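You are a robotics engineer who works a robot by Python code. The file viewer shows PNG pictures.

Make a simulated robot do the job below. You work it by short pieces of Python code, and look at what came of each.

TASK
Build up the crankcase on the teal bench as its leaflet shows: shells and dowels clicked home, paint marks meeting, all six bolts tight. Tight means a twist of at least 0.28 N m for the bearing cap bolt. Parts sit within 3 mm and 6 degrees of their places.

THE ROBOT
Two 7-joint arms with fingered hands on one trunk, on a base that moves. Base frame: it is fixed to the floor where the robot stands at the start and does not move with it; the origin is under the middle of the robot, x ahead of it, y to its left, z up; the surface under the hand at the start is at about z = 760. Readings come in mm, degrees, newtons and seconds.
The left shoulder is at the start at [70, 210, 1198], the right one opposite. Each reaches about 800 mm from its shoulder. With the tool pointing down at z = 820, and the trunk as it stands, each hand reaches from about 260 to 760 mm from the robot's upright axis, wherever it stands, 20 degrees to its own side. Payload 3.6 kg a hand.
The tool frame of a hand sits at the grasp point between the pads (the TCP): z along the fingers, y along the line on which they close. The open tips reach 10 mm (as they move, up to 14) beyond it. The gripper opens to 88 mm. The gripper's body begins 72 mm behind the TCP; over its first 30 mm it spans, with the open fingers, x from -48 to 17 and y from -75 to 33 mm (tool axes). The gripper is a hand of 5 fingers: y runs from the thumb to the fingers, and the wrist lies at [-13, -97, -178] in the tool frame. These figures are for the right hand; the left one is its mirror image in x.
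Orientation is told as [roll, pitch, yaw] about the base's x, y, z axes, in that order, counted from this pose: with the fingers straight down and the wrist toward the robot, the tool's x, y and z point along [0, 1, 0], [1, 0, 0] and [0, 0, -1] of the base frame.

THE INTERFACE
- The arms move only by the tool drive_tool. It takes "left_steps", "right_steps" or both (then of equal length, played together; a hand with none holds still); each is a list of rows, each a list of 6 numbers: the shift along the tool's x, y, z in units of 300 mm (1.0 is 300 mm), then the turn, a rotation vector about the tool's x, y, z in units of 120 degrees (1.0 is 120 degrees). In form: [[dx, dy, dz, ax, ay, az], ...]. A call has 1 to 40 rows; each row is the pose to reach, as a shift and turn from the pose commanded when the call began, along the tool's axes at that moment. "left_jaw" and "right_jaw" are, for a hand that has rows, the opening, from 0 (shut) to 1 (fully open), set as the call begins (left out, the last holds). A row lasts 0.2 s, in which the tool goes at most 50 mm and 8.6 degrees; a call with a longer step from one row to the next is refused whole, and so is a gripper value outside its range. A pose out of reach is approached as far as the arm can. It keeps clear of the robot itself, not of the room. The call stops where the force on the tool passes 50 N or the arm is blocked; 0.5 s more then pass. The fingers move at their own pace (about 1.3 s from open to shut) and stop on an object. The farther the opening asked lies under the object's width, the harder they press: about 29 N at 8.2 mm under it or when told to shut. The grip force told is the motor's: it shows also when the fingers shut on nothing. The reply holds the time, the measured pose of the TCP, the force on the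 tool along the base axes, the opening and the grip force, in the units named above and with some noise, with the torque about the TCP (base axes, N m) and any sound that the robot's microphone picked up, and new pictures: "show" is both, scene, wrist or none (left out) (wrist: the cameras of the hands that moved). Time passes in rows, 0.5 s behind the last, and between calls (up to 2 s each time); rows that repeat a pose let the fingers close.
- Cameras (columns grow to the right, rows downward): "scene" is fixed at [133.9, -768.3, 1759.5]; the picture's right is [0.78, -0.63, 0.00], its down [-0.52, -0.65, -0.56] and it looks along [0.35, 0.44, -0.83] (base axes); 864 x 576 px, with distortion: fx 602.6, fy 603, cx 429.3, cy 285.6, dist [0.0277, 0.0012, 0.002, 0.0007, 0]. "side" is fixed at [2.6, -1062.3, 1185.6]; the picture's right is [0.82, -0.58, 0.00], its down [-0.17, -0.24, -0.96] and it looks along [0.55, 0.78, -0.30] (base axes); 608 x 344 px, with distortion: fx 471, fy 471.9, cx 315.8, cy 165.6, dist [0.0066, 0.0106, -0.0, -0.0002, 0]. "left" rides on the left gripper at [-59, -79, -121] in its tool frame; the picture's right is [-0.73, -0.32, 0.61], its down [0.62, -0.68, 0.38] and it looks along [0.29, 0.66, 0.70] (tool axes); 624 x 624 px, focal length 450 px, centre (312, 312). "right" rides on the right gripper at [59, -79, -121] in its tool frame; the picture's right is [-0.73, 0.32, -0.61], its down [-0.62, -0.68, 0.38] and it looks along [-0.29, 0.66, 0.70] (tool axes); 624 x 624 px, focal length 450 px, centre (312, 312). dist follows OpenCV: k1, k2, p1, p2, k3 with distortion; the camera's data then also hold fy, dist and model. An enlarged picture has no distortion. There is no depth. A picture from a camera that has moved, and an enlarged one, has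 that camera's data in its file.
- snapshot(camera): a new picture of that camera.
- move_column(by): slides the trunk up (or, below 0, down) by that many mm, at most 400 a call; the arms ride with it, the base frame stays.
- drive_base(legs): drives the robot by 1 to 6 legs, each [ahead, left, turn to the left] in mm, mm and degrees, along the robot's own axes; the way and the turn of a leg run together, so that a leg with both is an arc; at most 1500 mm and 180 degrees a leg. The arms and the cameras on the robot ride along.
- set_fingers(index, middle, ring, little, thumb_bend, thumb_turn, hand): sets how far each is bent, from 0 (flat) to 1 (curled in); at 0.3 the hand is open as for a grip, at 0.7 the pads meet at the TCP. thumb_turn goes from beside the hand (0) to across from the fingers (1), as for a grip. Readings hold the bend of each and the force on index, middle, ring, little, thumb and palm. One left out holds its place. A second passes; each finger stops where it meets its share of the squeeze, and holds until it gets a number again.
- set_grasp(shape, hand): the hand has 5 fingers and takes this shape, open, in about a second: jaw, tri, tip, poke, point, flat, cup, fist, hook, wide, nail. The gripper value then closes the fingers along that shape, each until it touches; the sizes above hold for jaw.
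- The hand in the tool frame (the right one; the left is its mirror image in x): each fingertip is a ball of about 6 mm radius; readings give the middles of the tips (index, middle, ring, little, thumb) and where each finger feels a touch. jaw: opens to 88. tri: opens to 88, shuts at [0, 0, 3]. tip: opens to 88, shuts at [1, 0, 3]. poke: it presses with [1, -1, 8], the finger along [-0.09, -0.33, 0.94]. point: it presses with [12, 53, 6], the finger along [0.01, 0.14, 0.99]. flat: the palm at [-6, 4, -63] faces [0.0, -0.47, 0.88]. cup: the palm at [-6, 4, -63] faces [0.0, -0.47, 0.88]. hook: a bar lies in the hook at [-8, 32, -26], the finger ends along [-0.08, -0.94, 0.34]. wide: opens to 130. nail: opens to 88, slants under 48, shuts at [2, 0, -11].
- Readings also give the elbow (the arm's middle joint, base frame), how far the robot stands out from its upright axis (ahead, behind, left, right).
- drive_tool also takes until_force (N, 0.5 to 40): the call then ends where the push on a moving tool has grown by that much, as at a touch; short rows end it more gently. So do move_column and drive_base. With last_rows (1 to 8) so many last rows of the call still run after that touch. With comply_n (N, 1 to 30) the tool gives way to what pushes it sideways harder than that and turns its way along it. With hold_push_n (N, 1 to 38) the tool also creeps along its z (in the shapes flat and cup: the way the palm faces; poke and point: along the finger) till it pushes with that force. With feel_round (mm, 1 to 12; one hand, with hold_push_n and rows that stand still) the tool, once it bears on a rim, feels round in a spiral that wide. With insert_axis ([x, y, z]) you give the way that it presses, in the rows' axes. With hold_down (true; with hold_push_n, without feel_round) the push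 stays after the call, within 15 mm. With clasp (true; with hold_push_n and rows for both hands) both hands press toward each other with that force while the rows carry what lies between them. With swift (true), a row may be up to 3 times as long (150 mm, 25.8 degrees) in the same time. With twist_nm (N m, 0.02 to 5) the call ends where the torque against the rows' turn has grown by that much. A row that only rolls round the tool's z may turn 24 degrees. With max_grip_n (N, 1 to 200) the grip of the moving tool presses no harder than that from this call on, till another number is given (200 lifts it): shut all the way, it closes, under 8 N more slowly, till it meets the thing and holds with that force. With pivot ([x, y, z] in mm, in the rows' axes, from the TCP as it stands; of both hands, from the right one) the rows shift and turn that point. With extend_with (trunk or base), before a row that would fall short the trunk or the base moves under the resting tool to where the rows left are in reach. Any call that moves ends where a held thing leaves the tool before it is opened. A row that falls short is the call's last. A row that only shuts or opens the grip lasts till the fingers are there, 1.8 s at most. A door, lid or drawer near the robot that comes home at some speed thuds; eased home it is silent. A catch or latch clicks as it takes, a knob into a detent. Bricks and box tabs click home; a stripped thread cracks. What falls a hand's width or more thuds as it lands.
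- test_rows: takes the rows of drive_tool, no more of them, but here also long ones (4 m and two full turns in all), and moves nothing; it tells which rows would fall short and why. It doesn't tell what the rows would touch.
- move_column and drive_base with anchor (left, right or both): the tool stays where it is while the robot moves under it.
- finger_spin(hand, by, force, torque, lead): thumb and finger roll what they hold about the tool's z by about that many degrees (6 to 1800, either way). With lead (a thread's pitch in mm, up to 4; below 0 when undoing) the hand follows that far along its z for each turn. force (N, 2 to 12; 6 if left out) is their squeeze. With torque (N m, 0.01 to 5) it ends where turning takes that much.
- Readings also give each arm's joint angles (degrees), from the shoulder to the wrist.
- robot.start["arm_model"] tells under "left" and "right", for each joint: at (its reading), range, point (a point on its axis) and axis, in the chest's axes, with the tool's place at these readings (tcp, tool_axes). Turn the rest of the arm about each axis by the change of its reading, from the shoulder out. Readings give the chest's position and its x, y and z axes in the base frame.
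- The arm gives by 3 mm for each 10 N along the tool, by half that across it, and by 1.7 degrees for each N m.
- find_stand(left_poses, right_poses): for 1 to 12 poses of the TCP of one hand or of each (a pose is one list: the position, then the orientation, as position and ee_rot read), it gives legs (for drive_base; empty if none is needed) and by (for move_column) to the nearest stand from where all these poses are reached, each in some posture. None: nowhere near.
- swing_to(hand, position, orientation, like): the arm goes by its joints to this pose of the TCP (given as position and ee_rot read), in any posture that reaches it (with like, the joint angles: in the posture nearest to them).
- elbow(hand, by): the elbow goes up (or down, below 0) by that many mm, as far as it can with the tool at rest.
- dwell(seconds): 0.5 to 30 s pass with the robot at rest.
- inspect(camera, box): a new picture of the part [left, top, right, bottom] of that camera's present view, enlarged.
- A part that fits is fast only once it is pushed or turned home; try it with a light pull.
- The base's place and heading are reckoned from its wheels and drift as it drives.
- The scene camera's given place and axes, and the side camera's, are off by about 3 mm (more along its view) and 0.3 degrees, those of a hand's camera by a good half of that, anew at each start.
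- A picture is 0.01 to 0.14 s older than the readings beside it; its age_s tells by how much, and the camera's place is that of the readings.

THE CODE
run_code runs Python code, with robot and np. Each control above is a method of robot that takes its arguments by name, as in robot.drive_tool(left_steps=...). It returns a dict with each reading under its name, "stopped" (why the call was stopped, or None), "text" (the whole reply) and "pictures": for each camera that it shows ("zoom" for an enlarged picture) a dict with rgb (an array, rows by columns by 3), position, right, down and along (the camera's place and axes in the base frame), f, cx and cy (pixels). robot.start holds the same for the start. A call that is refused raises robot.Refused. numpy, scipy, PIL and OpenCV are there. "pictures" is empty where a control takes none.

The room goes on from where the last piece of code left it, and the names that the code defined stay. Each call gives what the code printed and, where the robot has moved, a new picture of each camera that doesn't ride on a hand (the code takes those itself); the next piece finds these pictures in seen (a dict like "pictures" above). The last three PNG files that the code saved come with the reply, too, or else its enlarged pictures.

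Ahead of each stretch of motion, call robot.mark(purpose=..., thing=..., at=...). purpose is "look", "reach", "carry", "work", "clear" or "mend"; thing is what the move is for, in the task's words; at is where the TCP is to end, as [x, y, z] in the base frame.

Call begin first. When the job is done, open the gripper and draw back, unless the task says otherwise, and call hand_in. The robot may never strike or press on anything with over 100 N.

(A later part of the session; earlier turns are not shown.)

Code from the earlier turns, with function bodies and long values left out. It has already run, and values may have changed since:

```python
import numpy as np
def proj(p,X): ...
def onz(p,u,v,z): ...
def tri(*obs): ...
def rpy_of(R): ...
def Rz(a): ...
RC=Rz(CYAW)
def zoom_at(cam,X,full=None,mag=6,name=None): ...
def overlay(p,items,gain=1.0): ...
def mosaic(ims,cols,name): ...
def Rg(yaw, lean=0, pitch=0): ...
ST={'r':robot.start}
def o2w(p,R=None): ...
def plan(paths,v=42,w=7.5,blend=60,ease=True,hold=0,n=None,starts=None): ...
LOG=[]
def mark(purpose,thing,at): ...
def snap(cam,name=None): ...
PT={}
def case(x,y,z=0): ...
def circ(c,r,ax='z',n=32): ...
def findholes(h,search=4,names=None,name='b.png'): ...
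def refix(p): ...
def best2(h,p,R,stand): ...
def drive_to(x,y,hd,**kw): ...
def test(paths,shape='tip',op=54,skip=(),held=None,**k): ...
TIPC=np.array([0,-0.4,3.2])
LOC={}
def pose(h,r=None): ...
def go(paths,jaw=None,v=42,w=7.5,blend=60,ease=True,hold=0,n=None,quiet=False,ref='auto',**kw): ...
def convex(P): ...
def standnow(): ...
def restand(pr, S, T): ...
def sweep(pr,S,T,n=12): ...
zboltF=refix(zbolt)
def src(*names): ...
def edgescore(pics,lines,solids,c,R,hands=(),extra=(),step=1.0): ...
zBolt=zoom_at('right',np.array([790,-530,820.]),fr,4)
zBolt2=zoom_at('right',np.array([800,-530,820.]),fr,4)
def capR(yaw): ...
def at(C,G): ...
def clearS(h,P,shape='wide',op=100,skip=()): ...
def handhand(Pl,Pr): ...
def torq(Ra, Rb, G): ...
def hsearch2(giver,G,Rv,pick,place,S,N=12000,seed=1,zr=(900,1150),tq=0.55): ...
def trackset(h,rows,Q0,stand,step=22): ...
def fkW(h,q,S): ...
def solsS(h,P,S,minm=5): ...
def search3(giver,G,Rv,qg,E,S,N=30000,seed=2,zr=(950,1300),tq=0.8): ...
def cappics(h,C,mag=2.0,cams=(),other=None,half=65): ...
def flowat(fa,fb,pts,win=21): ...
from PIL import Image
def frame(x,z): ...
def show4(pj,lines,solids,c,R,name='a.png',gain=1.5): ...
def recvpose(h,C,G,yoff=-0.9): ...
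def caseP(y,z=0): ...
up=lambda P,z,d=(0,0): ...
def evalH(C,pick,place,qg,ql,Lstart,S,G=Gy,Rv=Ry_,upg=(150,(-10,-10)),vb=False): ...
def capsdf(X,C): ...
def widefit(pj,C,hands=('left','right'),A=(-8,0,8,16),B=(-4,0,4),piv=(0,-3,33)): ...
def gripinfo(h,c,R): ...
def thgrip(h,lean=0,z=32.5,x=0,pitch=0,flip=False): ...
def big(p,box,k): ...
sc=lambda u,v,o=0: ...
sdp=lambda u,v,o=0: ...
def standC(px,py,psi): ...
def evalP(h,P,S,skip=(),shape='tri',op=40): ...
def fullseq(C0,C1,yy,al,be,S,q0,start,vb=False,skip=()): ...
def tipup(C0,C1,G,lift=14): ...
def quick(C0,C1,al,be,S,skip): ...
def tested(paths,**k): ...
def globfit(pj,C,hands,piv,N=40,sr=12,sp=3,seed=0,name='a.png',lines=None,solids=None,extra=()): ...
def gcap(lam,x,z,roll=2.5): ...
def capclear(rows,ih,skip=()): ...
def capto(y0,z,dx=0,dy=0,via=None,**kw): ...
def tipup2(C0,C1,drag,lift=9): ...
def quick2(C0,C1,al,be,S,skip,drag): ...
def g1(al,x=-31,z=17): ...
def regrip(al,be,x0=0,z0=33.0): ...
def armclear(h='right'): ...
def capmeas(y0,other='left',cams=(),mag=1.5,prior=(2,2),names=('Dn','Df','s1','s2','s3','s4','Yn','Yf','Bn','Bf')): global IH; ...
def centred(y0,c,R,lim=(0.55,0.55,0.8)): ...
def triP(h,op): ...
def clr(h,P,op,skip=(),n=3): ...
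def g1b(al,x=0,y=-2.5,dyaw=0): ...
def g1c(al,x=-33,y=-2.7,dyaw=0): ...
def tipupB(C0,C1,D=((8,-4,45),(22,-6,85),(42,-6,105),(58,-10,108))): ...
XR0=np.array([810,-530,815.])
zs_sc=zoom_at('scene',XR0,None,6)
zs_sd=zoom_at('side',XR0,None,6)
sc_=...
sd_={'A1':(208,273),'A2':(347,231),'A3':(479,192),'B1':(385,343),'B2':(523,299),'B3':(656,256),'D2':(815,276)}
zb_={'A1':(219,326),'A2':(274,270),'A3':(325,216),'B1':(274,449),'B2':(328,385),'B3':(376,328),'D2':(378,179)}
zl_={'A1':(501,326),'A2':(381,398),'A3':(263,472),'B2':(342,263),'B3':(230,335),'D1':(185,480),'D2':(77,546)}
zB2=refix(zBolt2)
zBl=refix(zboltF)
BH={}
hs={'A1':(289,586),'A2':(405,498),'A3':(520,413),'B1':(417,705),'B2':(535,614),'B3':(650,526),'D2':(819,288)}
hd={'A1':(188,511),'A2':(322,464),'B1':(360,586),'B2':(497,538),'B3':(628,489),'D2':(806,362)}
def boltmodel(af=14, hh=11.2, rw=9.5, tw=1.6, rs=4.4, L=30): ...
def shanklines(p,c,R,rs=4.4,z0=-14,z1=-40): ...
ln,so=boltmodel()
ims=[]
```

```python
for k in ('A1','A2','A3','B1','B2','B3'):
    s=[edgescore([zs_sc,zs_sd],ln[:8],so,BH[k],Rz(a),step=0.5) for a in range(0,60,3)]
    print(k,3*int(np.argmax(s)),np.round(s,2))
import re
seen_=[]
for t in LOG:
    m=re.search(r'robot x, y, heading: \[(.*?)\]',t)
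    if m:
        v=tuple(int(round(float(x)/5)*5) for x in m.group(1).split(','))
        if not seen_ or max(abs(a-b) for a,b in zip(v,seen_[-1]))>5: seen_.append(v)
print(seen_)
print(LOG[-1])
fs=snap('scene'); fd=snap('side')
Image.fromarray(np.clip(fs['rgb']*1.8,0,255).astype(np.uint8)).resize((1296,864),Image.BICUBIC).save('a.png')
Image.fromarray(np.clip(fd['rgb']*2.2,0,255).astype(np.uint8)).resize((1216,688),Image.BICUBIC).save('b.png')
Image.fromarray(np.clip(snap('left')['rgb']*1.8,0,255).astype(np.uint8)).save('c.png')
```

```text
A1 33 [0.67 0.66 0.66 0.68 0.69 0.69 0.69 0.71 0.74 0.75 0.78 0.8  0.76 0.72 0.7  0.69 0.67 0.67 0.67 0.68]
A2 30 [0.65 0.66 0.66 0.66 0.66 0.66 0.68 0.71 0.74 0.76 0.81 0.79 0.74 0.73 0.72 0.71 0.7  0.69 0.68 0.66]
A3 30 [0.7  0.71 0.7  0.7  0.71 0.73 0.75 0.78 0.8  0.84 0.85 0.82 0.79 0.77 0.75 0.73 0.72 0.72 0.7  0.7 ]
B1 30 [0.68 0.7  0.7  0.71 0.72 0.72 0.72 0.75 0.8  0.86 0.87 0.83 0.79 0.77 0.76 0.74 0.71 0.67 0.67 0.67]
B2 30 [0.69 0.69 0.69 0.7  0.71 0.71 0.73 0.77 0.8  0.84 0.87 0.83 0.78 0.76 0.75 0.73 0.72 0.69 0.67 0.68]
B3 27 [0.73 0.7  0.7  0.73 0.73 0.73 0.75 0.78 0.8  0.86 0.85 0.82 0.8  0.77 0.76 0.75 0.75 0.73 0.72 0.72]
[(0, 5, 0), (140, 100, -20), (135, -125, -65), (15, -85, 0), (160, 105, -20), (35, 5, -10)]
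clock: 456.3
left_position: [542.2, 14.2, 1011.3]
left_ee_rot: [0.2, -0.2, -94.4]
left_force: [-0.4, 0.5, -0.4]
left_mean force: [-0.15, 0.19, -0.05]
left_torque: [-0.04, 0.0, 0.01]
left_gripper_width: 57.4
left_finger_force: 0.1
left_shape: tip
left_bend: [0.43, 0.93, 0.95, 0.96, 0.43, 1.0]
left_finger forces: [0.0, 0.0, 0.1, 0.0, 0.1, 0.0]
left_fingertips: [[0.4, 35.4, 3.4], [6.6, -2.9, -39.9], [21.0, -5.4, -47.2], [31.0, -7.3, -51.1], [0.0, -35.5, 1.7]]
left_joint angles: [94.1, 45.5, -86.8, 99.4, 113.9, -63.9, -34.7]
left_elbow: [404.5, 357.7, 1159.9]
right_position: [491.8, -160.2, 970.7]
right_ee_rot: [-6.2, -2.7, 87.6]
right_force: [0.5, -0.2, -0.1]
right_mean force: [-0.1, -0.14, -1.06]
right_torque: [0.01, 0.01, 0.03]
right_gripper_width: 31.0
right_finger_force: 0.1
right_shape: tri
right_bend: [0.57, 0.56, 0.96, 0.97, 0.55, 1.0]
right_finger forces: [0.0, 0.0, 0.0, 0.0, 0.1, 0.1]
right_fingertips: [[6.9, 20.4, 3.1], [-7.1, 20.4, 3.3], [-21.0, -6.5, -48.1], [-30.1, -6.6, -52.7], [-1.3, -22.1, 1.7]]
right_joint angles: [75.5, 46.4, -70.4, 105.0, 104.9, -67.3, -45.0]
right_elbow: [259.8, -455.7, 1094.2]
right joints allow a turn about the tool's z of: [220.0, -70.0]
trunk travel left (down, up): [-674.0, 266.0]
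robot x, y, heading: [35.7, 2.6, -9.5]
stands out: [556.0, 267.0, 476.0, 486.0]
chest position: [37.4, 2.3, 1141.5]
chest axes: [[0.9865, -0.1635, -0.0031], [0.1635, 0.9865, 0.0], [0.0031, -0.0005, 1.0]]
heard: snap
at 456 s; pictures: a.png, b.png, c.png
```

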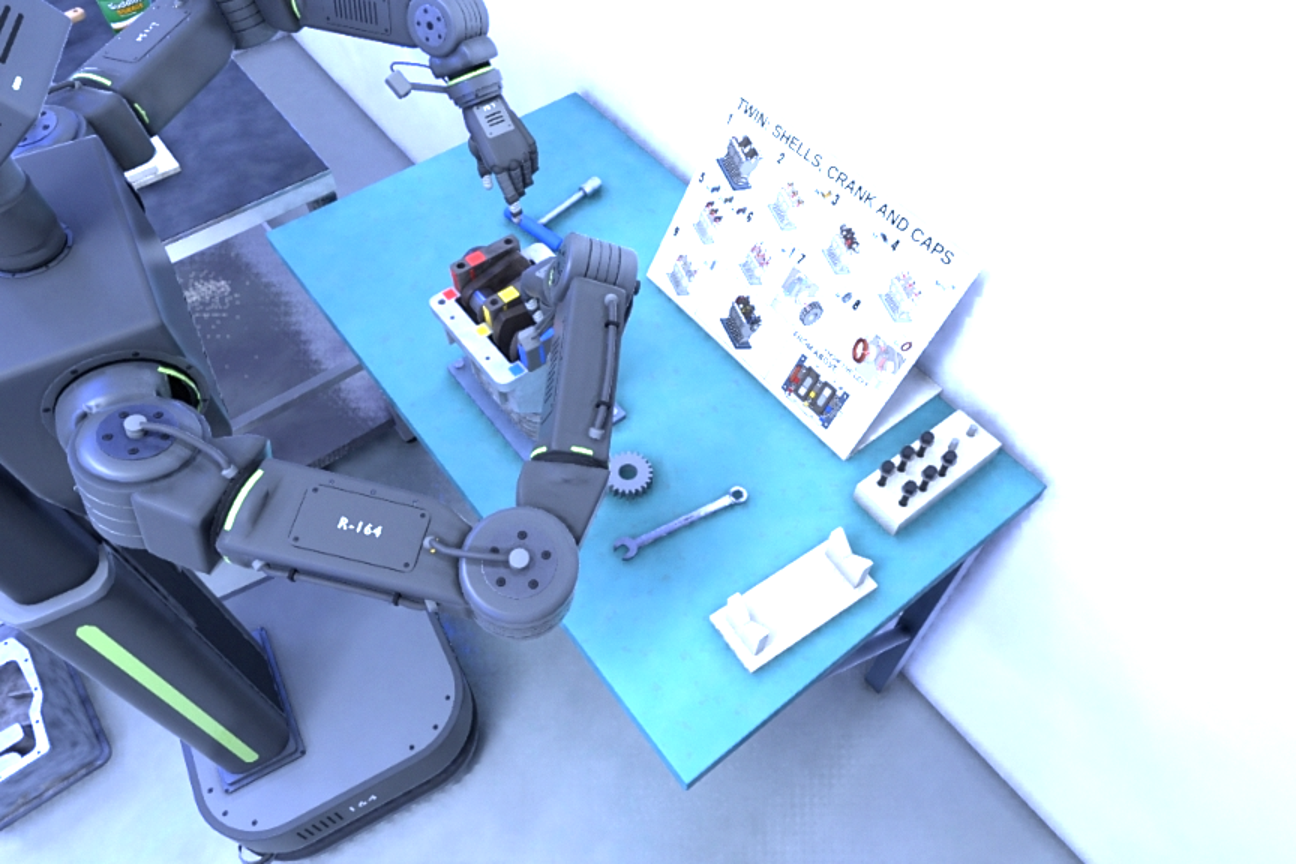

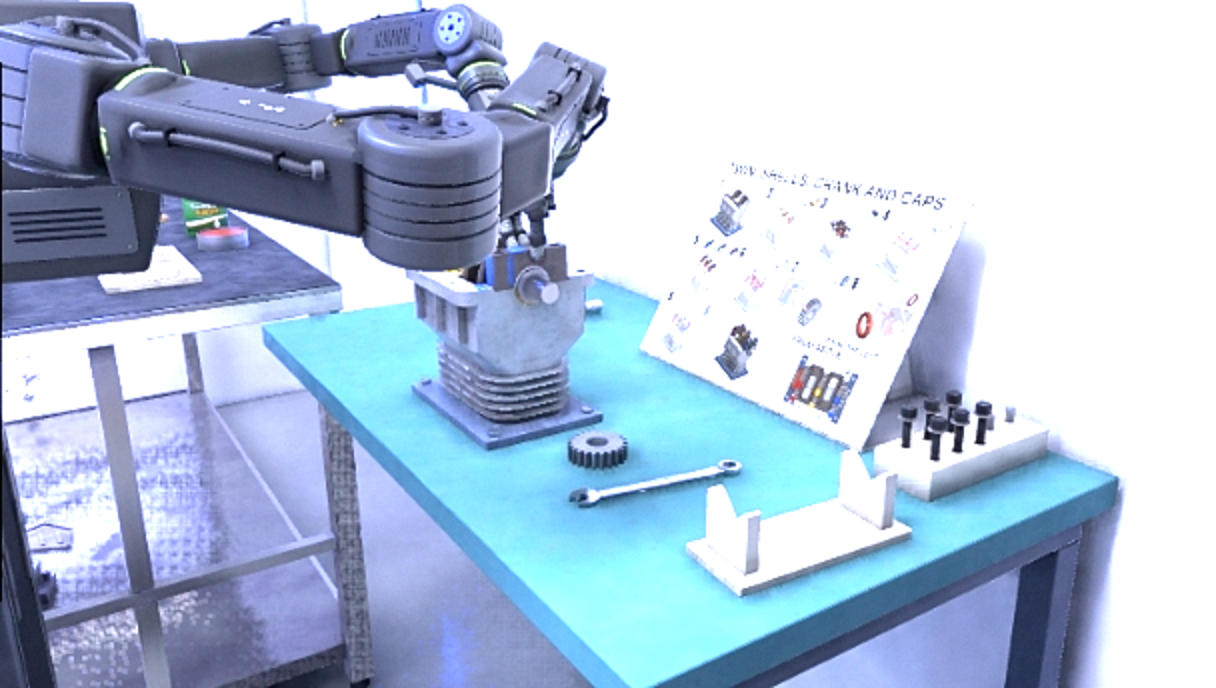

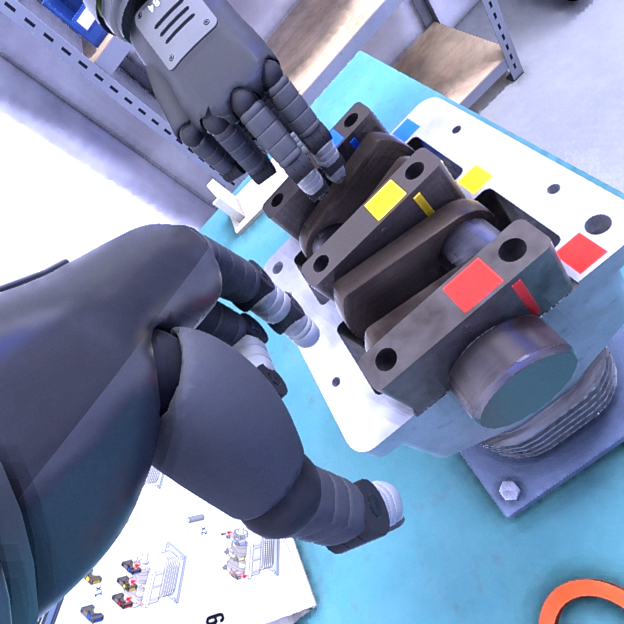

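```python
import time,itertools
HOLES={'Yn':case(-34,0,40.3),'Yf':case(34,0,40.3),'Bn':case(-34,-75.5,40.3),'Bf':case(34,-75.5,40.3),'Rn':case(-34,74.7,40.3),'Rf':case(34,74.7,40.3)}
def standscore(S,ypk,ypl,verbose=False):
    m=[]
    for k in ('A1','B3'):
        m.append(best2('right',BH[k]+[0,0,-2],Rg(ypk),S)[0])
        if m[-1]<5: return m[-1],m
    m.append(best2('right',BH['B3']+[0,0,50],Rg(ypk),S)[0])
    for k,z in (('Rn',8),('Rn',75),('Bn',8),('Bn',75),('Rf',8),('Rf',75)):
        m.append(best2('right',HOLES[k]+[0,0,z],Rg(ypl),S)[0])
        if m[-1]<5: return m[-1],m
    return min(m),m
t0=time.time(); res=[]
for bx,by,hd,zc in itertools.product((130,170,210),(-320,-240,-160,-80),(-45,-25,-5,15),(1130,1200,1270)):
    S=(bx,by,hd,zc)
    a=max((min(best2('right',BH[k]+[0,0,z],Rg(y),S)[0] for k,z in (('A1',-2),('B3',-2),('B3',50))),y) for y in (-31,29))
    if a[0]<8: continue
    b=max((min(best2('right',HOLES[k]+[0,0,z],Rg(y),S)[0] for k,z in (('Rn',8),('Rn',75),('Bn',8),('Bn',75),('Rf',75))),y) for y in (45,70,90))
    d=max((best2('right',BH['D2']+[0,0,-2],Rg(y),S)[0],y) for y in (-30,0,30))
    res.append((round(min(a[0],b[0],d[0]+5),1),S,np.round(a),np.round(b),np.round(d)))
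    if time.time()-t0>100: print('cut',S); break
res.sort(key=lambda t:-t[0])
for x in res[:25]: print(x)
print(time.time()-t0)
```

```text
(np.float64(18.4), (130, -320, 15, 1130), array([40., 29.]), array([18., 90.]), array([43.,  0.]))
(np.float64(18.4), (130, -320, 15, 1200), array([46., 29.]), array([18., 90.]), array([40.,  0.]))
(np.float64(14.2), (170, -240, -5, 1130), array([40., 29.]), array([14., 90.]), array([31.,  0.]))
(np.float64(13.4), (170, -320, 15, 1270), array([51., 29.]), array([13., 90.]), array([44.,  0.]))
(np.float64(12.7), (170, -320, 15, 1130), array([34., 29.]), array([13., 90.]), array([47., 30.]))
(np.float64(12.7), (170, -320, 15, 1200), array([41., 29.]), array([13., 90.]), array([49., 30.]))
(np.float64(9.1), (210, -240, -5, 1130), array([40., 29.]), array([ 9., 90.]), array([43.,  0.]))
(np.float64(9.0), (210, -240, -5, 1200), array([46., 29.]), array([ 9., 90.]), array([43.,  0.]))
(np.float64(8.6), (210, -320, 15, 1270), array([42., 29.]), array([ 9., 90.]), array([52., 30.]))
(np.float64(7.9), (210, -320, 15, 1130), array([25., 29.]), array([ 8., 90.]), array([47., 30.]))
(np.float64(7.8), (210, -320, 15, 1200), array([32., 29.]), array([ 8., 90.]), array([53., 30.]))
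(np.float64(6.7), (130, -240, 15, 1130), array([40., 29.]), array([ 7., 90.]), array([45.,  0.]))
(np.float64(6.7), (130, -240, 15, 1200), array([46., 29.]), array([ 7., 90.]), array([ 33., -30.]))
(np.float64(0.9), (170, -240, 15, 1270), array([55., 29.]), array([ 1., 90.]), array([ 38., -30.]))
(np.float64(0.1), (170, -240, 15, 1130), array([39., 29.]), array([ 0., 90.]), array([45., 30.]))
(np.float64(0.1), (170, -240, 15, 1200), array([46., 29.]), array([ 0., 90.]), array([51.,  0.]))
(np.float64(-0.6), (210, -160, -5, 1130), array([38., 29.]), array([-1., 90.]), array([45.,  0.]))
(np.float64(-0.7), (210, -160, -5, 1200), array([43., 29.]), array([-1., 90.]), array([ 35., -30.]))
(np.float64(-1.1), (170, -320, -5, 1130), array([40., 29.]), array([-1., 90.]), array([36.,  0.]))
(np.float64(-1.2), (130, -160, 15, 1130), array([36., 29.]), array([-1., 90.]), array([ 38., -30.]))
(np.float64(-1.7), (210, -320, -5, 1270), array([49., 29.]), array([-2., 90.]), array([18.,  0.]))
(np.float64(-2.0), (210, -320, -5, 1130), array([41., 29.]), array([-2., 90.]), array([45., 30.]))
(np.float64(-2.0), (210, -320, -5, 1200), array([44., 29.]), array([-2., 90.]), array([42.,  0.]))
(np.float64(-4.8), (210, -240, 15, 1270), array([47., 29.]), array([-5., 90.]), array([56.,  0.]))
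(np.float64(-5.6), (210, -80, -5, 1130), array([33., 29.]), array([-6., 90.]), array([ 36., -30.]))
2.181424379348755
at 456 s; pictures: none, as the robot has not moved
```

```python
t0=time.time(); res=[]
for bx,by,hd,zc in itertools.product((40,70,100,130,160),(-400,-330,-260,-190,-120),(-25,-10,5,20,35),(1130,1190,1250)):
    S=(bx,by,hd,zc)
    a=max((min(best2('right',BH[k]+[0,0,z],Rg(y),S)[0] for k,z in (('A1',-2),('B3',-2),('B3',50))),y) for y in (-31,29))
    if a[0]<12: continue
    d=max((best2('right',BH['D2']+[0,0,-2],Rg(y),S)[0],y) for y in (-30,0,30))
    if d[0]<8: continue
    bb=[(min(best2('right',HOLES[k]+[0,0,z],Rg(y),S)[0] for k,z in (('Rn',8),('Rn',75),('Bn',8),('Bn',75),('Rf',75))),y) for y in (60,75,90,105,120)]
    b=max(bb)
    res.append((round(float(min(a[0],b[0],d[0]+5)),1),S,np.round(a),np.round(b),np.round(d),[int(x[0]) for x in bb]))
res.sort(key=lambda t:-t[0])
for x in res[:25]: print(x)
print(time.time()-t0)
print([ (j['range']) for j in robot.start['arm_model']['right']['joints']] if 'joints' in robot.start['arm_model']['right'] else robot.start['arm_model']['right'])
```

```text
(30.2, (100, -400, 35, 1190), array([43., 29.]), array([ 30., 120.]), array([47.,  0.]), [15, 16, 19, 24, 30])
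(30.1, (100, -400, 35, 1250), array([51., 29.]), array([ 30., 120.]), array([43.,  0.]), [15, 16, 19, 24, 30])
(29.1, (70, -400, 35, 1190), array([47., 29.]), array([ 29., 105.]), array([41.,  0.]), [18, 20, 24, 29, 26])
(29.0, (70, -400, 35, 1130), array([40., 29.]), array([ 29., 105.]), array([42.,  0.]), [18, 20, 23, 28, 21])
(28.7, (40, -400, 35, 1130), array([39., 29.]), array([29., 90.]), array([32.,  0.]), [22, 24, 28, 27, 15])
(26.1, (100, -400, 35, 1130), array([37., 29.]), array([ 26., 120.]), array([49., 30.]), [14, 16, 19, 24, 26])
(25.9, (130, -330, 20, 1190), array([46., 29.]), array([ 26., 120.]), array([47.,  0.]), [10, 12, 16, 20, 25])
(25.8, (100, -330, 20, 1190), array([45., 29.]), array([ 26., 105.]), array([32.,  0.]), [14, 16, 20, 25, 24])
(25.8, (130, -330, 20, 1250), array([53., 29.]), array([ 26., 120.]), array([35.,  0.]), [10, 12, 16, 20, 25])
(25.7, (100, -330, 20, 1130), array([40., 29.]), array([ 26., 105.]), array([43.,  0.]), [14, 16, 20, 25, 21])
(25.7, (130, -400, 35, 1190), array([36., 29.]), array([ 26., 120.]), array([55., 30.]), [12, 13, 16, 20, 25])
(25.7, (130, -400, 35, 1250), array([44., 29.]), array([ 26., 120.]), array([50.,  0.]), [12, 13, 15, 20, 25])
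(25.6, (130, -400, 35, 1130), array([30., 29.]), array([ 26., 120.]), array([48., 30.]), [12, 13, 15, 20, 25])
(24.2, (130, -330, 20, 1130), array([40., 29.]), array([ 24., 120.]), array([46., 30.]), [10, 12, 15, 20, 24])
(23.6, (70, -330, 35, 1190), array([48., 29.]), array([ 24., 120.]), array([37.,  0.]), [6, 8, 12, 17, 23])
(23.5, (70, -330, 35, 1130), array([38., 29.]), array([ 24., 120.]), array([46.,  0.]), [5, 8, 12, 17, 23])
(23.2, (40, -330, 35, 1130), array([39., 29.]), array([ 23., 105.]), array([27.,  0.]), [10, 13, 17, 23, 22])
(21.8, (160, -330, 20, 1190), array([39., 29.]), array([ 22., 120.]), array([53., 30.]), [7, 8, 11, 16, 21])
(21.8, (160, -330, 20, 1250), array([47., 29.]), array([ 22., 120.]), array([51.,  0.]), [7, 8, 11, 16, 21])
(21.7, (160, -400, 35, 1190), array([29., 29.]), array([ 22., 120.]), array([56., 30.]), [10, 10, 12, 16, 21])
(21.7, (160, -400, 35, 1250), array([37., 29.]), array([ 22., 120.]), array([60., 30.]), [10, 10, 12, 16, 21])
(21.7, (160, -330, 20, 1130), array([33., 29.]), array([ 22., 120.]), array([48., 30.]), [7, 8, 11, 16, 21])
(21.6, (70, -330, 20, 1130), array([39., 29.]), array([26., 90.]), array([17.,  0.]), [18, 21, 25, 25, 18])
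(21.6, (160, -400, 35, 1130), array([23., 29.]), array([ 22., 120.]), array([49., 30.]), [9, 10, 12, 16, 21])
(21.5, (100, -260, 20, 1190), array([45., 29.]), array([ 22., 120.]), array([ 23., -30.]), [3, 6, 10, 15, 21])
3.871344566345215
{'at': [-62.4, 69.57, 89.93, 127.76, 87.15, -80.92, 17.52], 'range': [[-66.0, 170.0], [-23.0, 147.0], [-147.0, 147.0], [2.0, 144.0], [-164.0, 164.0], [-81.0, 81.0], [-172.0, 172.0]], 'point': [[67.7, -140.5, 0.5], [67.7, -208.5, 0.6], [39.3, -294.7, -14.2], [-2.9, -506.2, -36.1], [83.6, -506.1, 9.2], [251.0, -447.0, 96.9], [284.2, -447.0, 53.0]], 'axis': [[0.0, -1.0, 0.0015], [-0.465, 0.0013, 0.8853], [-0.3091, -0.9373, -0.1609], [-0.4641, 0.0009, 0.8858], [0.8455, 0.2985, 0.4426], [0.2407, -0.9532, 0.1832], [0.6041, -0.0006, -0.7969]], 'slides': [False, False, False, False, False, False, False], 'tcp': [348.4, -434.6, -80.7], 'tool_axes': [[-0.0008, 1.0, -0.0014], [1.0, 0.0008, 0.0028], [0.0028, -0.0013, -1.0]]}
at 456 s; pictures: none, as the robot has not moved
```

```python
def Rpoint(sign,rho):
    # tool z along sign*case y; rho: 0 = fingers on the far side, 90 = fingers below (wrist above)
    z=np.array([0,sign,0.]); y=np.array([np.cos(np.radians(rho)),0,-np.sin(np.radians(rho))]); return RC@np.c_[np.cross(y,z),y,z]
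def mm(h,Ps,S): return min(best2(h,p,R,S)[0] for p,R in Ps)
def jobs(bx,by,hd,zcs=(1100,1160,1220,1290,1360)):
    out={}
    def bz(f): return max((round(float(f((bx,by,hd,zc))[0])),zc,f((bx,by,hd,zc))[1]) for zc in zcs)
    def bolts(S):
        a=mm('right',[(BH[k]+[0,0,z],Rg(29)) for k,z in (('A1',-2),('B3',-2),('B3',50))],S)
        b=max((mm('right',[(HOLES[k]+[0,0,z],Rg(y)) for k,z in (('Rn',8),('Rn',75),('Bn',8),('Bn',75),('Rf',75))],S),y) for y in (90,105,120)) if a>5 else (a,0)
        return min(a,b[0]),b[1]
    def dow(S): return max((best2('right',BH['D2']+[0,0,-2],Rg(y),S)[0],y) for y in (-30,0,30))
    def gear(S):
        return max((mm('right',[(case(0,y,0),Rpoint(1,rho)) for y in (-100,-150)],S),rho) for rho in (0,30,60,90))
    def seal(S):
        return max((mm('left',[(case(0,y,0),Rpoint(-1,rho)) for y in (95,135)],S),rho) for rho in (0,30,60,90))
    def sealp(S): return max((best2('left',[567,98,765],Rg(y),S)[0],y) for y in (-80,-50,-20,10))
    def gearp(S): return max((best2('right',[506,-282,769],Rg(y),S)[0],y) for y in (20,50,80))
    for n,f in (('bolt',bolts),('dow',dow),('gear',gear),('gearp',gearp),('seal',seal),('sealp',sealp)):
        out[n]=max((round(float(v[0])),zc,v[1]) for zc in zcs for v in [f((bx,by,hd,zc))])
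        if out['bolt'][0]<12: break
    return out
t0=time.time(); res=[]
for bx,by,hd in itertools.product((40,70,100,130,160),(-400,-330,-260,-190,-120),(-10,5,20,35)):
    o=jobs(bx,by,hd)
    if len(o)>1: res.append((min(v[0] for v in o.values()),(bx,by,hd),o))
res.sort(key=lambda t:-t[0])
for x in res[:20]: print(x)
print(time.time()-t0)
```

```text
(23, (100, -260, 20), {'bolt': (23, 1290, 120), 'dow': (43, 1100, 0), 'gear': (48, 1360, 0), 'gearp': (64, 1360, 80), 'seal': (33, 1100, 0), 'sealp': (55, 1290, -20)})
(23, (130, -330, 20), {'bolt': (26, 1220, 120), 'dow': (45, 1220, 0), 'gear': (48, 1360, 0), 'gearp': (58, 1360, 80), 'seal': (23, 1100, 0), 'sealp': (57, 1290, 10)})
(23, (160, -330, 20), {'bolt': (23, 1360, 120), 'dow': (51, 1160, 30), 'gear': (47, 1360, 0), 'gearp': (58, 1360, 80), 'seal': (23, 1220, 60), 'sealp': (61, 1290, -20)})
(22, (40, -260, 35), {'bolt': (22, 1100, 120), 'dow': (24, 1100, -30), 'gear': (46, 1360, 30), 'gearp': (67, 1360, 80), 'seal': (24, 1100, 0), 'sealp': (36, 1100, 10)})
(22, (100, -330, 20), {'bolt': (27, 1290, 105), 'dow': (41, 1100, 0), 'gear': (48, 1360, 0), 'gearp': (57, 1360, 80), 'seal': (22, 1100, 0), 'sealp': (56, 1290, 10)})
(22, (130, -260, 5), {'bolt': (22, 1220, 105), 'dow': (34, 1100, 0), 'gear': (51, 1360, 0), 'gearp': (54, 1360, 50), 'seal': (32, 1220, 60), 'sealp': (64, 1290, -20)})
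(21, (70, -330, 20), {'bolt': (27, 1220, 105), 'dow': (28, 1100, 0), 'gear': (49, 1360, 30), 'gearp': (56, 1290, 80), 'seal': (21, 1100, 0), 'sealp': (51, 1220, 10)})
(21, (130, -190, 5), {'bolt': (21, 1100, 120), 'dow': (24, 1100, -30), 'gear': (46, 1360, 30), 'gearp': (60, 1360, 80), 'seal': (40, 1290, 60), 'sealp': (66, 1360, -20)})
(20, (130, -330, 35), {'bolt': (20, 1360, 120), 'dow': (53, 1220, 0), 'gear': (41, 1360, 0), 'gearp': (54, 1360, 80), 'seal': (20, 1100, 0), 'sealp': (48, 1220, 10)})
(19, (160, -260, 5), {'bolt': (19, 1290, 120), 'dow': (44, 1160, 0), 'gear': (51, 1360, 0), 'gearp': (55, 1360, 80), 'seal': (33, 1220, 60), 'sealp': (65, 1360, -20)})
(18, (100, -330, 35), {'bolt': (25, 1360, 120), 'dow': (48, 1220, 0), 'gear': (44, 1360, 0), 'gearp': (59, 1360, 80), 'seal': (18, 1100, 0), 'sealp': (45, 1160, 10)})
(17, (130, -260, 20), {'bolt': (17, 1290, 120), 'dow': (48, 1160, 0), 'gear': (46, 1360, 0), 'gearp': (59, 1360, 80), 'seal': (33, 1220, 60), 'sealp': (60, 1290, -20)})
(17, (160, -260, 20), {'bolt': (17, 1360, 120), 'dow': (53, 1220, 0), 'gear': (43, 1360, 0), 'gearp': (54, 1360, 80), 'seal': (34, 1160, 60), 'sealp': (61, 1290, -20)})
(16, (70, -260, 35), {'bolt': (16, 1290, 120), 'dow': (45, 1100, 0), 'gear': (42, 1360, 30), 'gearp': (61, 1360, 80), 'seal': (27, 1100, 0), 'sealp': (42, 1100, -20)})
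(16, (160, -330, 35), {'bolt': (16, 1360, 120), 'dow': (59, 1220, 30), 'gear': (39, 1360, 0), 'gearp': (51, 1360, 80), 'seal': (21, 1100, 0), 'sealp': (51, 1220, -20)})
(16, (160, -190, 5), {'bolt': (16, 1290, 120), 'dow': (42, 1100, 0), 'gear': (45, 1360, 0), 'gearp': (61, 1360, 80), 'seal': (39, 1360, 30), 'sealp': (67, 1360, -20)})
(15, (70, -330, 35), {'bolt': (25, 1290, 120), 'dow': (44, 1160, 0), 'gear': (46, 1360, 0), 'gearp': (63, 1360, 80), 'seal': (15, 1100, 30), 'sealp': (42, 1100, 10)})
(15, (100, -190, 20), {'bolt': (15, 1100, 120), 'dow': (36, 1100, -30), 'gear': (43, 1360, 30), 'gearp': (63, 1360, 80), 'seal': (42, 1160, 0), 'sealp': (52, 1290, -20)})
(13, (40, -330, 35), {'bolt': (29, 1220, 120), 'dow': (34, 1100, 0), 'gear': (48, 1360, 0), 'gearp': (68, 1360, 80), 'seal': (13, 1100, 30), 'sealp': (37, 1100, 10)})
(11, (130, -400, 20), {'bolt': (15, 1220, 90), 'dow': (47, 1160, 30), 'gear': (48, 1360, 30), 'gearp': (51, 1290, 80), 'seal': (11, 1100, 30), 'sealp': (55, 1220, 10)})
11.42225694656372
at 456 s; pictures: none, as the robot has not moved
```

```python
fl_=snap('left'); print('shelf foot',onz(fl_,515,78,0), onz(fl_,470,105,100))
res=[]
for bx,by,hd in itertools.product((80,100,120),(-320,-290,-260),(8,14,20)):
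  for zc in (1140,1190):
    S=(bx,by,hd,zc)
    a=mm('right',[(BH[k]+[0,0,z],Rg(29)) for k,z in (('A1',-2),('B3',-2),('B3',50))],S)
    d=max((round(best2('right',BH['D2']+[0,0,-2],Rg(y),S)[0]),y) for y in (-30,0,30))
    bb=[round(mm('right',[(HOLES[k]+[0,0,z],Rg(y)) for k,z in (('Rn',8),('Rn',75),('Bn',8),('Bn',75),('Rf',75))],S)) for y in (60,75,90,105,120)]
    dn=[round(mm('right',[(case(-71,70,z),Rg(y)) for z in (15,60)],S)) for y in (75,90,105,120,135)]
    sl=max((round(mm('left',[(case(0,y,0),Rpoint(-1,rho)) for y in (95,135)],S)),rho) for rho in (0,30,60,90))
    res.append((min(a,d[0],max(bb[:4]),sl[0]),S,round(a),d,bb,dn,sl))
res.sort(key=lambda t:-t[0])
for x in res[:14]: print(x)
S=(100,-290,14,1160)
for k in HOLES:
    print(k,[(y,round(b[0]),np.round(b[1]).astype(int).tolist(),np.round(b[3]).astype(int).tolist()) for y in (75,105) for b in [best2('right',HOLES[k]+[0,0,10],Rg(y),S)]])
b=best2('right',BH['A2'],Rg(29),S); print(b)
```

```text
shelf foot [ -152.18 -1138.68     0.  ] [   29.95 -1090.26   100.  ]
(25, (100, -290, 14, 1140), 41, (27, 0), [12, 15, 19, 25, 21], [26, 28, 28, 26, 23], (28, 0))
(23, (80, -290, 20, 1140), 40, (24, 0), [10, 13, 18, 23, 26], [33, 35, 36, 34, 29], (27, 0))
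(23, (100, -320, 14, 1140), 42, (30, 0), [17, 20, 23, 21, 16], [21, 23, 23, 21, 17], (23, 0))
(23, (100, -320, 20, 1140), 41, (44, 0), [12, 15, 19, 24, 24], [27, 30, 30, 29, 25], (23, 0))
(23, (100, -320, 20, 1190), 45, (32, 0), [13, 15, 19, 24, 26], [27, 30, 30, 29, 25], (23, 60))
(22, (80, -320, 20, 1140), 41, (28, 0), [15, 18, 22, 28, 22], [29, 31, 31, 29, 25], (22, 0))
(22, (120, -320, 14, 1140), 40, (44, 0), [15, 17, 21, 22, 18], [20, 22, 22, 20, 17], (23, 0))
(22, (120, -320, 14, 1190), 46, (33, 0), [15, 17, 21, 22, 18], [20, 22, 22, 20, 17], (24, 60))
(22, (120, -260, 8, 1140), 41, (24, 0), [9, 12, 17, 22, 21], [24, 26, 26, 24, 21], (33, 0))
(21, (100, -260, 14, 1140), 40, (22, 0), [8, 11, 15, 21, 26], [30, 33, 33, 32, 28], (33, 0))
(21, (120, -320, 20, 1140), 42, (43, 0), [10, 12, 16, 21, 26], [26, 29, 29, 28, 25], (23, 0))
(21, (120, -320, 20, 1190), 46, (46, 0), [10, 12, 16, 21, 27], [25, 28, 29, 28, 25], (23, 60))
(21, (120, -290, 8, 1140), 41, (28, 0), [14, 17, 21, 19, 15], [19, 20, 20, 18, 15], (28, 0))
(21, (120, -290, 14, 1140), 41, (43, 0), [9, 12, 16, 21, 23], [24, 27, 27, 26, 23], (28, 60))
Yn [(75, 28, [100, 18, -100, 116, 69, -51, 47], [521, -468, 1207]), (105, 38, [100, 18, -102, 106, 101, -42, -7], [521, -470, 1208])]
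Yf [(75, 39, [104, 19, -106, 105, 81, -42, 32], [518, -476, 1224]), (105, 39, [103, 17, -108, 93, 119, -42, -28], [518, -466, 1221])]
Bn [(75, 15, [83, 33, -84, 129, 65, -65, 38], [514, -548, 1131]), (105, 25, [89, 34, -89, 119, 93, -54, -7], [515, -551, 1154])]
Bf [(75, 27, [93, 35, -95, 117, 76, -52, 26], [513, -559, 1174]), (105, 38, [105, 31, -109, 106, 117, -42, -29], [511, -541, 1222])]
Rn [(75, 28, [97, 5, -98, 100, 71, -52, 44], [512, -398, 1196]), (105, 28, [92, 5, -93, 90, 97, -51, -8], [515, -400, 1170])]
Rf [(75, 30, [95, 7, -97, 89, 79, -50, 27], [516, -408, 1184]), (105, 28, [93, 5, -94, 76, 108, -52, -25], [514, -398, 1172])]
(np.float64(47.20610626934584), array([ 78.06,  59.47, -99.79,  75.8 ,  86.71, -32.21,   3.49]), np.float64(507.6637239406782), array([ 447.28, -675.25, 1118.22]))
at 456 s; pictures: none, as the robot has not moved
```

```python
SBOLT=(100.,-290.,14.); S4=SBOLT+(1140,)
def camat(h,P):
    f=snapc[h]; p0,R0=snapc[h+'P']; Q=P[1]@R0.T; g=dict(f)
    g['position']=P[0]+Q@(np.array(f['position'])-p0)
    for k in('right','down','along'): g[k]=Q@np.array(f[k])
    return g
LOC.clear()
snapc={'left':snap('left'),'right':snap('right'),'leftP':pose('left'),'rightP':pose('right')}
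for p,y,ln_,pt in [((415,115,1015),-62,0,0),((420,125,1005),-65,0,0),((440,130,1005),-70,0,0),((440,130,1000),-70,0,-10),((440,130,1000),-70,0,10)]:
    P_=(np.array(p,float),Rg(y,ln_,pt)); g=camat('left',P_)
    b=best2('left',*P_,S4)
    print(p,y,pt,'margin',round(b[0]),np.round(b[1]),np.round(b[3]),'cam',np.round(g['position']))
    print('   ',{k:proj(g,HOLES[k])[0].round().astype(int).tolist() for k in HOLES},{k:proj(g,PT[k])[0].round().astype(int).tolist() for k in('Dn','Df','s1','s2','s3')}, 'Rn+70',proj(g,HOLES['Rn']+[0,0,70])[0].round())
for y in (29,89):
    print(y,[round(best2('right',BH[k]+[0,0,-2],Rg(y),S4)[0]) for k in BH])
print(standnow(),ST['r']['chest position'])
for h in('left','right'): print(h,restand(pose(h),standnow(),SBOLT)[0])
```

```text
(415, 115, 1015) -62 0 margin 27 [-10. 120.  -2. 111. -26.  54. 103.] [ 104.  203. 1287.] cam [ 327.  157. 1137.]
    {'Yn': [330, 122], 'Yf': [257, 163], 'Bn': [335, 50], 'Bf': [268, 95], 'Rn': [323, 211], 'Rf': [243, 245]} {'Dn': [407, 216], 'Df': [264, 146], 's1': [411, 177], 's2': [408, 91], 's3': [246, 246]} Rn+70 [239. 134.]
(420, 125, 1005) -65 0 margin 25 [-14. 119.   1. 108. -26.  56.  99.] [ 114.  207. 1279.] cam [ 334.  171. 1127.]
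    {'Yn': [314, 108], 'Yf': [242, 154], 'Bn': [317, 40], 'Bf': [251, 89], 'Rn': [310, 193], 'Rf': [231, 234]} {'Dn': [395, 196], 'Df': [249, 142], 's1': [397, 158], 's2': [390, 77], 's3': [234, 240]} Rn+70 [223. 112.]
(440, 130, 1005) -70 0 margin 21 [-24. 123.   8. 101. -22.  60.  92.] [ 145.  203. 1283.] cam [ 359.  183. 1127.]
    {'Yn': [315, 105], 'Yf': [243, 157], 'Bn': [310, 43], 'Bf': [246, 95], 'Rn': [320, 185], 'Rf': [238, 234]} {'Dn': [404, 184], 'Df': [245, 150], 's1': [402, 149], 's2': [386, 74], 's3': [237, 244]} Rn+70 [233. 100.]
(440, 130, 1000) -70 -10 margin 20 [-25. 126.  -1.  98.  -3.  61.  74.] [ 154.  197. 1292.] cam [ 352.  202. 1106.]
    {'Yn': [346, 142], 'Yf': [278, 191], 'Bn': [347, 90], 'Bf': [287, 138], 'Rn': [344, 210], 'Rf': [266, 258]} {'Dn': [428, 212], 'Df': [284, 190], 's1': [428, 180], 's2': [418, 116], 's3': [269, 274]} Rn+70 [261. 126.]
(440, 130, 1000) -70 10 margin 22 [-26. 124.  13. 104. -34.  59. 103.] [ 153.  200. 1287.] cam [ 366.  162. 1133.]
    {'Yn': [271, 55], 'Yf': [192, 113], 'Bn': [260, -22], 'Bf': [189, 38], 'Rn': [285, 149], 'Rf': [196, 202]} {'Dn': [373, 146], 'Df': [191, 100], 's1': [368, 105], 's2': [346, 17], 's3': [193, 210]} Rn+70 [186.  58.]
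29 [45, 45, 46, 46, 45, 46, 37, -30]
89 [20, 8, -30, 15, -30, -30, -30, -30]
(np.float64(35.33784981702253), np.float64(-1.6691233918982418), np.float64(-10.034740556315876)) [37.4, 2.3, 1141.5]
left [ 559.48  -77.54 1011.56]
right [ 584.02 -257.26  970.6 ]
at 456 s; pictures: none, as the robot has not moved
```

```python
S0_=standnow()
LV=(np.array([425,135,1010.]),Rg(-64,0,-5))
Lpre=restand(LV,SBOLT,S0_); print(Lpre[0],rpy_of(Lpre[1]))
pr,Rr_=pose('right')
RV=(np.array([600,-300,1035.]),Rg(95))
Rpre=restand(RV,SBOLT,S0_); print(Rpre[0],rpy_of(Rpre[1]))
paths={'left':[Lpre],'right':[(pr+[0,0,35],Rr_),Rpre]}
P=test(paths,shape={'left':'tip','right':'tri'},op={'left':58,'right':31},v=42,w=6,blend=25)
for h,PP in (('left',Lpre),('right',Rpre)):
    print(h,min(clr(h,q,58,n=1)[0] for q in sweep(PP,S0_,SBOLT)))
print(TIPC)
g=camat('right',RV); print({k:proj(g,PT[k])[0].round().astype(int).tolist() for k in('Dn','Df','s1','s2','s3','s4')})
r_=robot.test_rows(**plan(paths,v=42,w=6,blend=25)[1]); print(r_['text'])
```

```text
[ 505.26  254.11 1010.  ] [  0.    -5.   -88.03]
[ 487.91 -214.45 1035.  ] [ 0.    0.   70.97]
8 rows: ['every row is in reach']
left hand clearance {} 
   arm (min,max over elbow, row) {} 
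   margins [29, 28, 26, 23, 28, 26, 24, 24]
right hand clearance {'crankin': (7.7, 0, (7, 22, 3)), 'sh': (20.2, 0, (7, 22, 3)), 'capB': (6.2, 0, (0, -22, 3))} 
   arm (min,max over elbow, row) {} 
   margins [32, 32, 31, 29, 28, 27, 26, 26]
left (100.1, 'kflange')
right (56.1, 'capB')
[ 0.  -0.4  3.2]
{'Dn': [214, 43], 'Df': [254, 252], 's1': [190, 47], 's2': [120, 72], 's3': [318, 188], 's4': [277, 234]}
every row is in reach
left fingertips at the last pose, as now bent (base frame): [[503.0, 228.0, 1011.0], [508.0, 269.0, 1050.0], [522.0, 274.0, 1056.0], [532.0, 276.0, 1062.0], [500.0, 298.0, 1006.0]]
right fingertips at the last pose, as now bent (base frame): [[490.0, -183.0, 1032.0], [503.0, -187.0, 1032.0], [507.0, -217.0, 1083.0], [516.0, -221.0, 1088.0], [484.0, -226.0, 1033.0]]
at 456 s; pictures: scene, side
```

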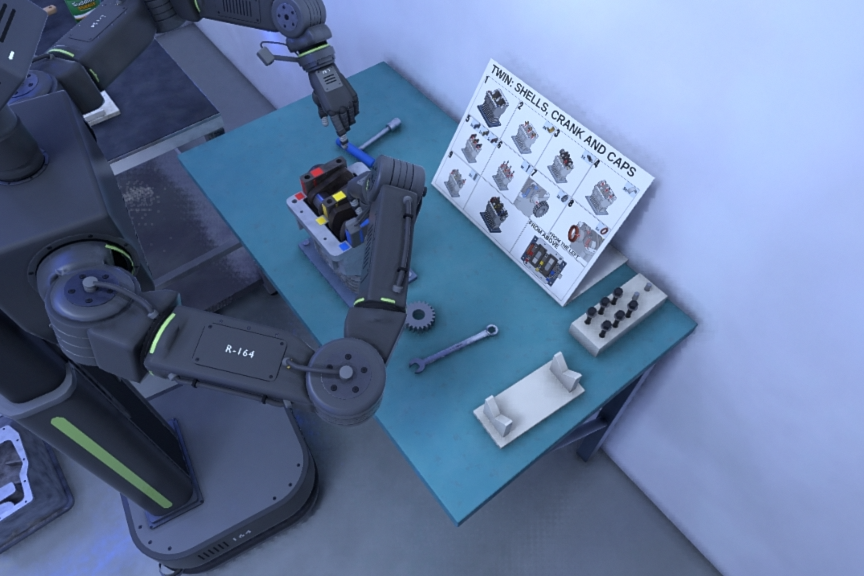

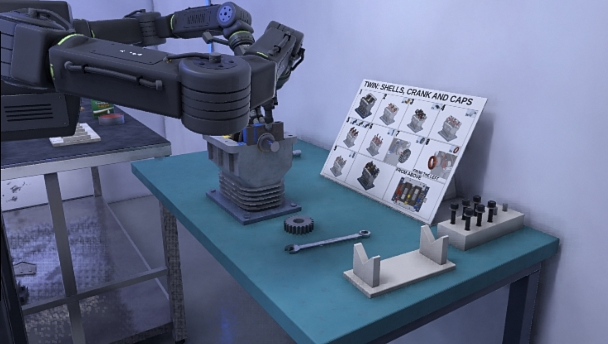

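```python
mark('clear','blue bearing cap',Rpre[0])
r=go(paths,v=42,w=6,blend=25)
print(o2w(np.array(ST['r']['left_elbow'])),o2w(np.array(ST['r']['right_elbow'])))
mark('reach','bearing cap bolt',RV[0])
r=drive_to(*SBOLT)
NM=['Dn','Df','s1','s2','s3','s4']
H=findholes('right',search=8,names=NM,name='a.png'); print({k:(round(v[2],1),(v[1]-PT[k]).round(1)[:2].tolist()) for k,v in H.items()})
H=findholes('left',search=8,names=NM,name='b.png'); print({k:(round(v[2],1),(v[1]-PT[k]).round(1)[:2].tolist()) for k,v in H.items()})
mosaic([Image.fromarray(snap(h)['rgb']) for h in('left','right')],2,'c.png')
```

```text
t=459.2 left p=[ 504.44  255.89 1008.99] rpy=[  0.09  -4.85 -88.07] F=[0.1 0.1 1. ] T=[ 0.    0.   -0.03] w=57.4 g=0.0 ff=[0.1, 0.0, 0.0, 0.0, 0.1, 0.0] q=[87.7, 85.4, -79.7, 105.0, 127.7, -75.7, -60.8] cz=1136.2
   err [-0.82  1.78 -1.01] 0.18 meas-cmd [-1.13  2.4  -1.37] 0.24 rows 8
t=459.2 right p=[ 486.14 -214.82 1034.25] rpy=[-0.26 -0.05 71.06] F=[0.3 0.2 0. ] T=[ 0.01  0.02 -0.01] w=31.0 g=0.0 ff=[0.1, 0.0, 0.0, 0.1, 0.0, 0.0] q=[88.6, 52.3, -74.2, 104.5, 110.3, -71.5, -29.4] cz=1136.2
   err [-1.77 -0.37 -0.75] 0.28 meas-cmd [-2.39 -0.52 -1.02] 0.38 rows 8
[ 247.77  483.17 1139.7 ] [ 232.49 -478.83 1137.2 ]
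leg [  55.05 -292.54] 24.034740556315874
base [104.2, -278.9, 15.6] [106.0, -280.6, 1136.4] None
t=461.6 left p=[ 417.    143.91 1009.33] rpy=[  0.14  -4.74 -63.12] F=[ 0. -1.  0.] T=[-0.01 -0.01  0.  ] w=57.4 g=0.0 ff=[0.0, 0.0, 0.1, 0.0, 0.1, 0.0] q=[87.7, 85.4, -79.7, 105.0, 127.7, -75.7, -60.8] cz=1136.4
t=461.6 right p=[ 598.31 -289.   1034.06] rpy=[-0.38 -0.14 96.07] F=[ 0.2 -1.1 -1.5] T=[-0.01 -0.04  0.01] w=31.0 g=0.0 ff=[0.0, 0.1, 0.1, 0.0, 0.0, 0.0] q=[88.6, 52.3, -74.2, 104.5, 110.3, -71.5, -29.4] cz=1136.4
{'Dn': (np.float64(15.1), [-5.4, 3.0]), 'Df': (np.float64(19.7), [-4.1, 3.9]), 's1': (np.float64(27.7), [-5.1, 3.0]), 's2': (np.float64(30.0), [-4.4, 3.0]), 's3': (np.float64(29.6), [-5.0, 4.0]), 's4': (np.float64(31.2), [-4.5, 4.0])}
{'Dn': (np.float64(18.4), [-3.7, 1.8]), 'Df': (np.float64(7.1), [5.0, 7.0]), 's1': (np.float64(25.1), [-3.4, 1.9]), 's2': (np.float64(23.4), [-2.7, 2.1]), 's3': (np.float64(6.4), [2.2, -7.4]), 's4': (np.float64(4.2), [4.8, 8.0])}
at 462 s; pictures: scene, side, a.png, b.png, c.png
```

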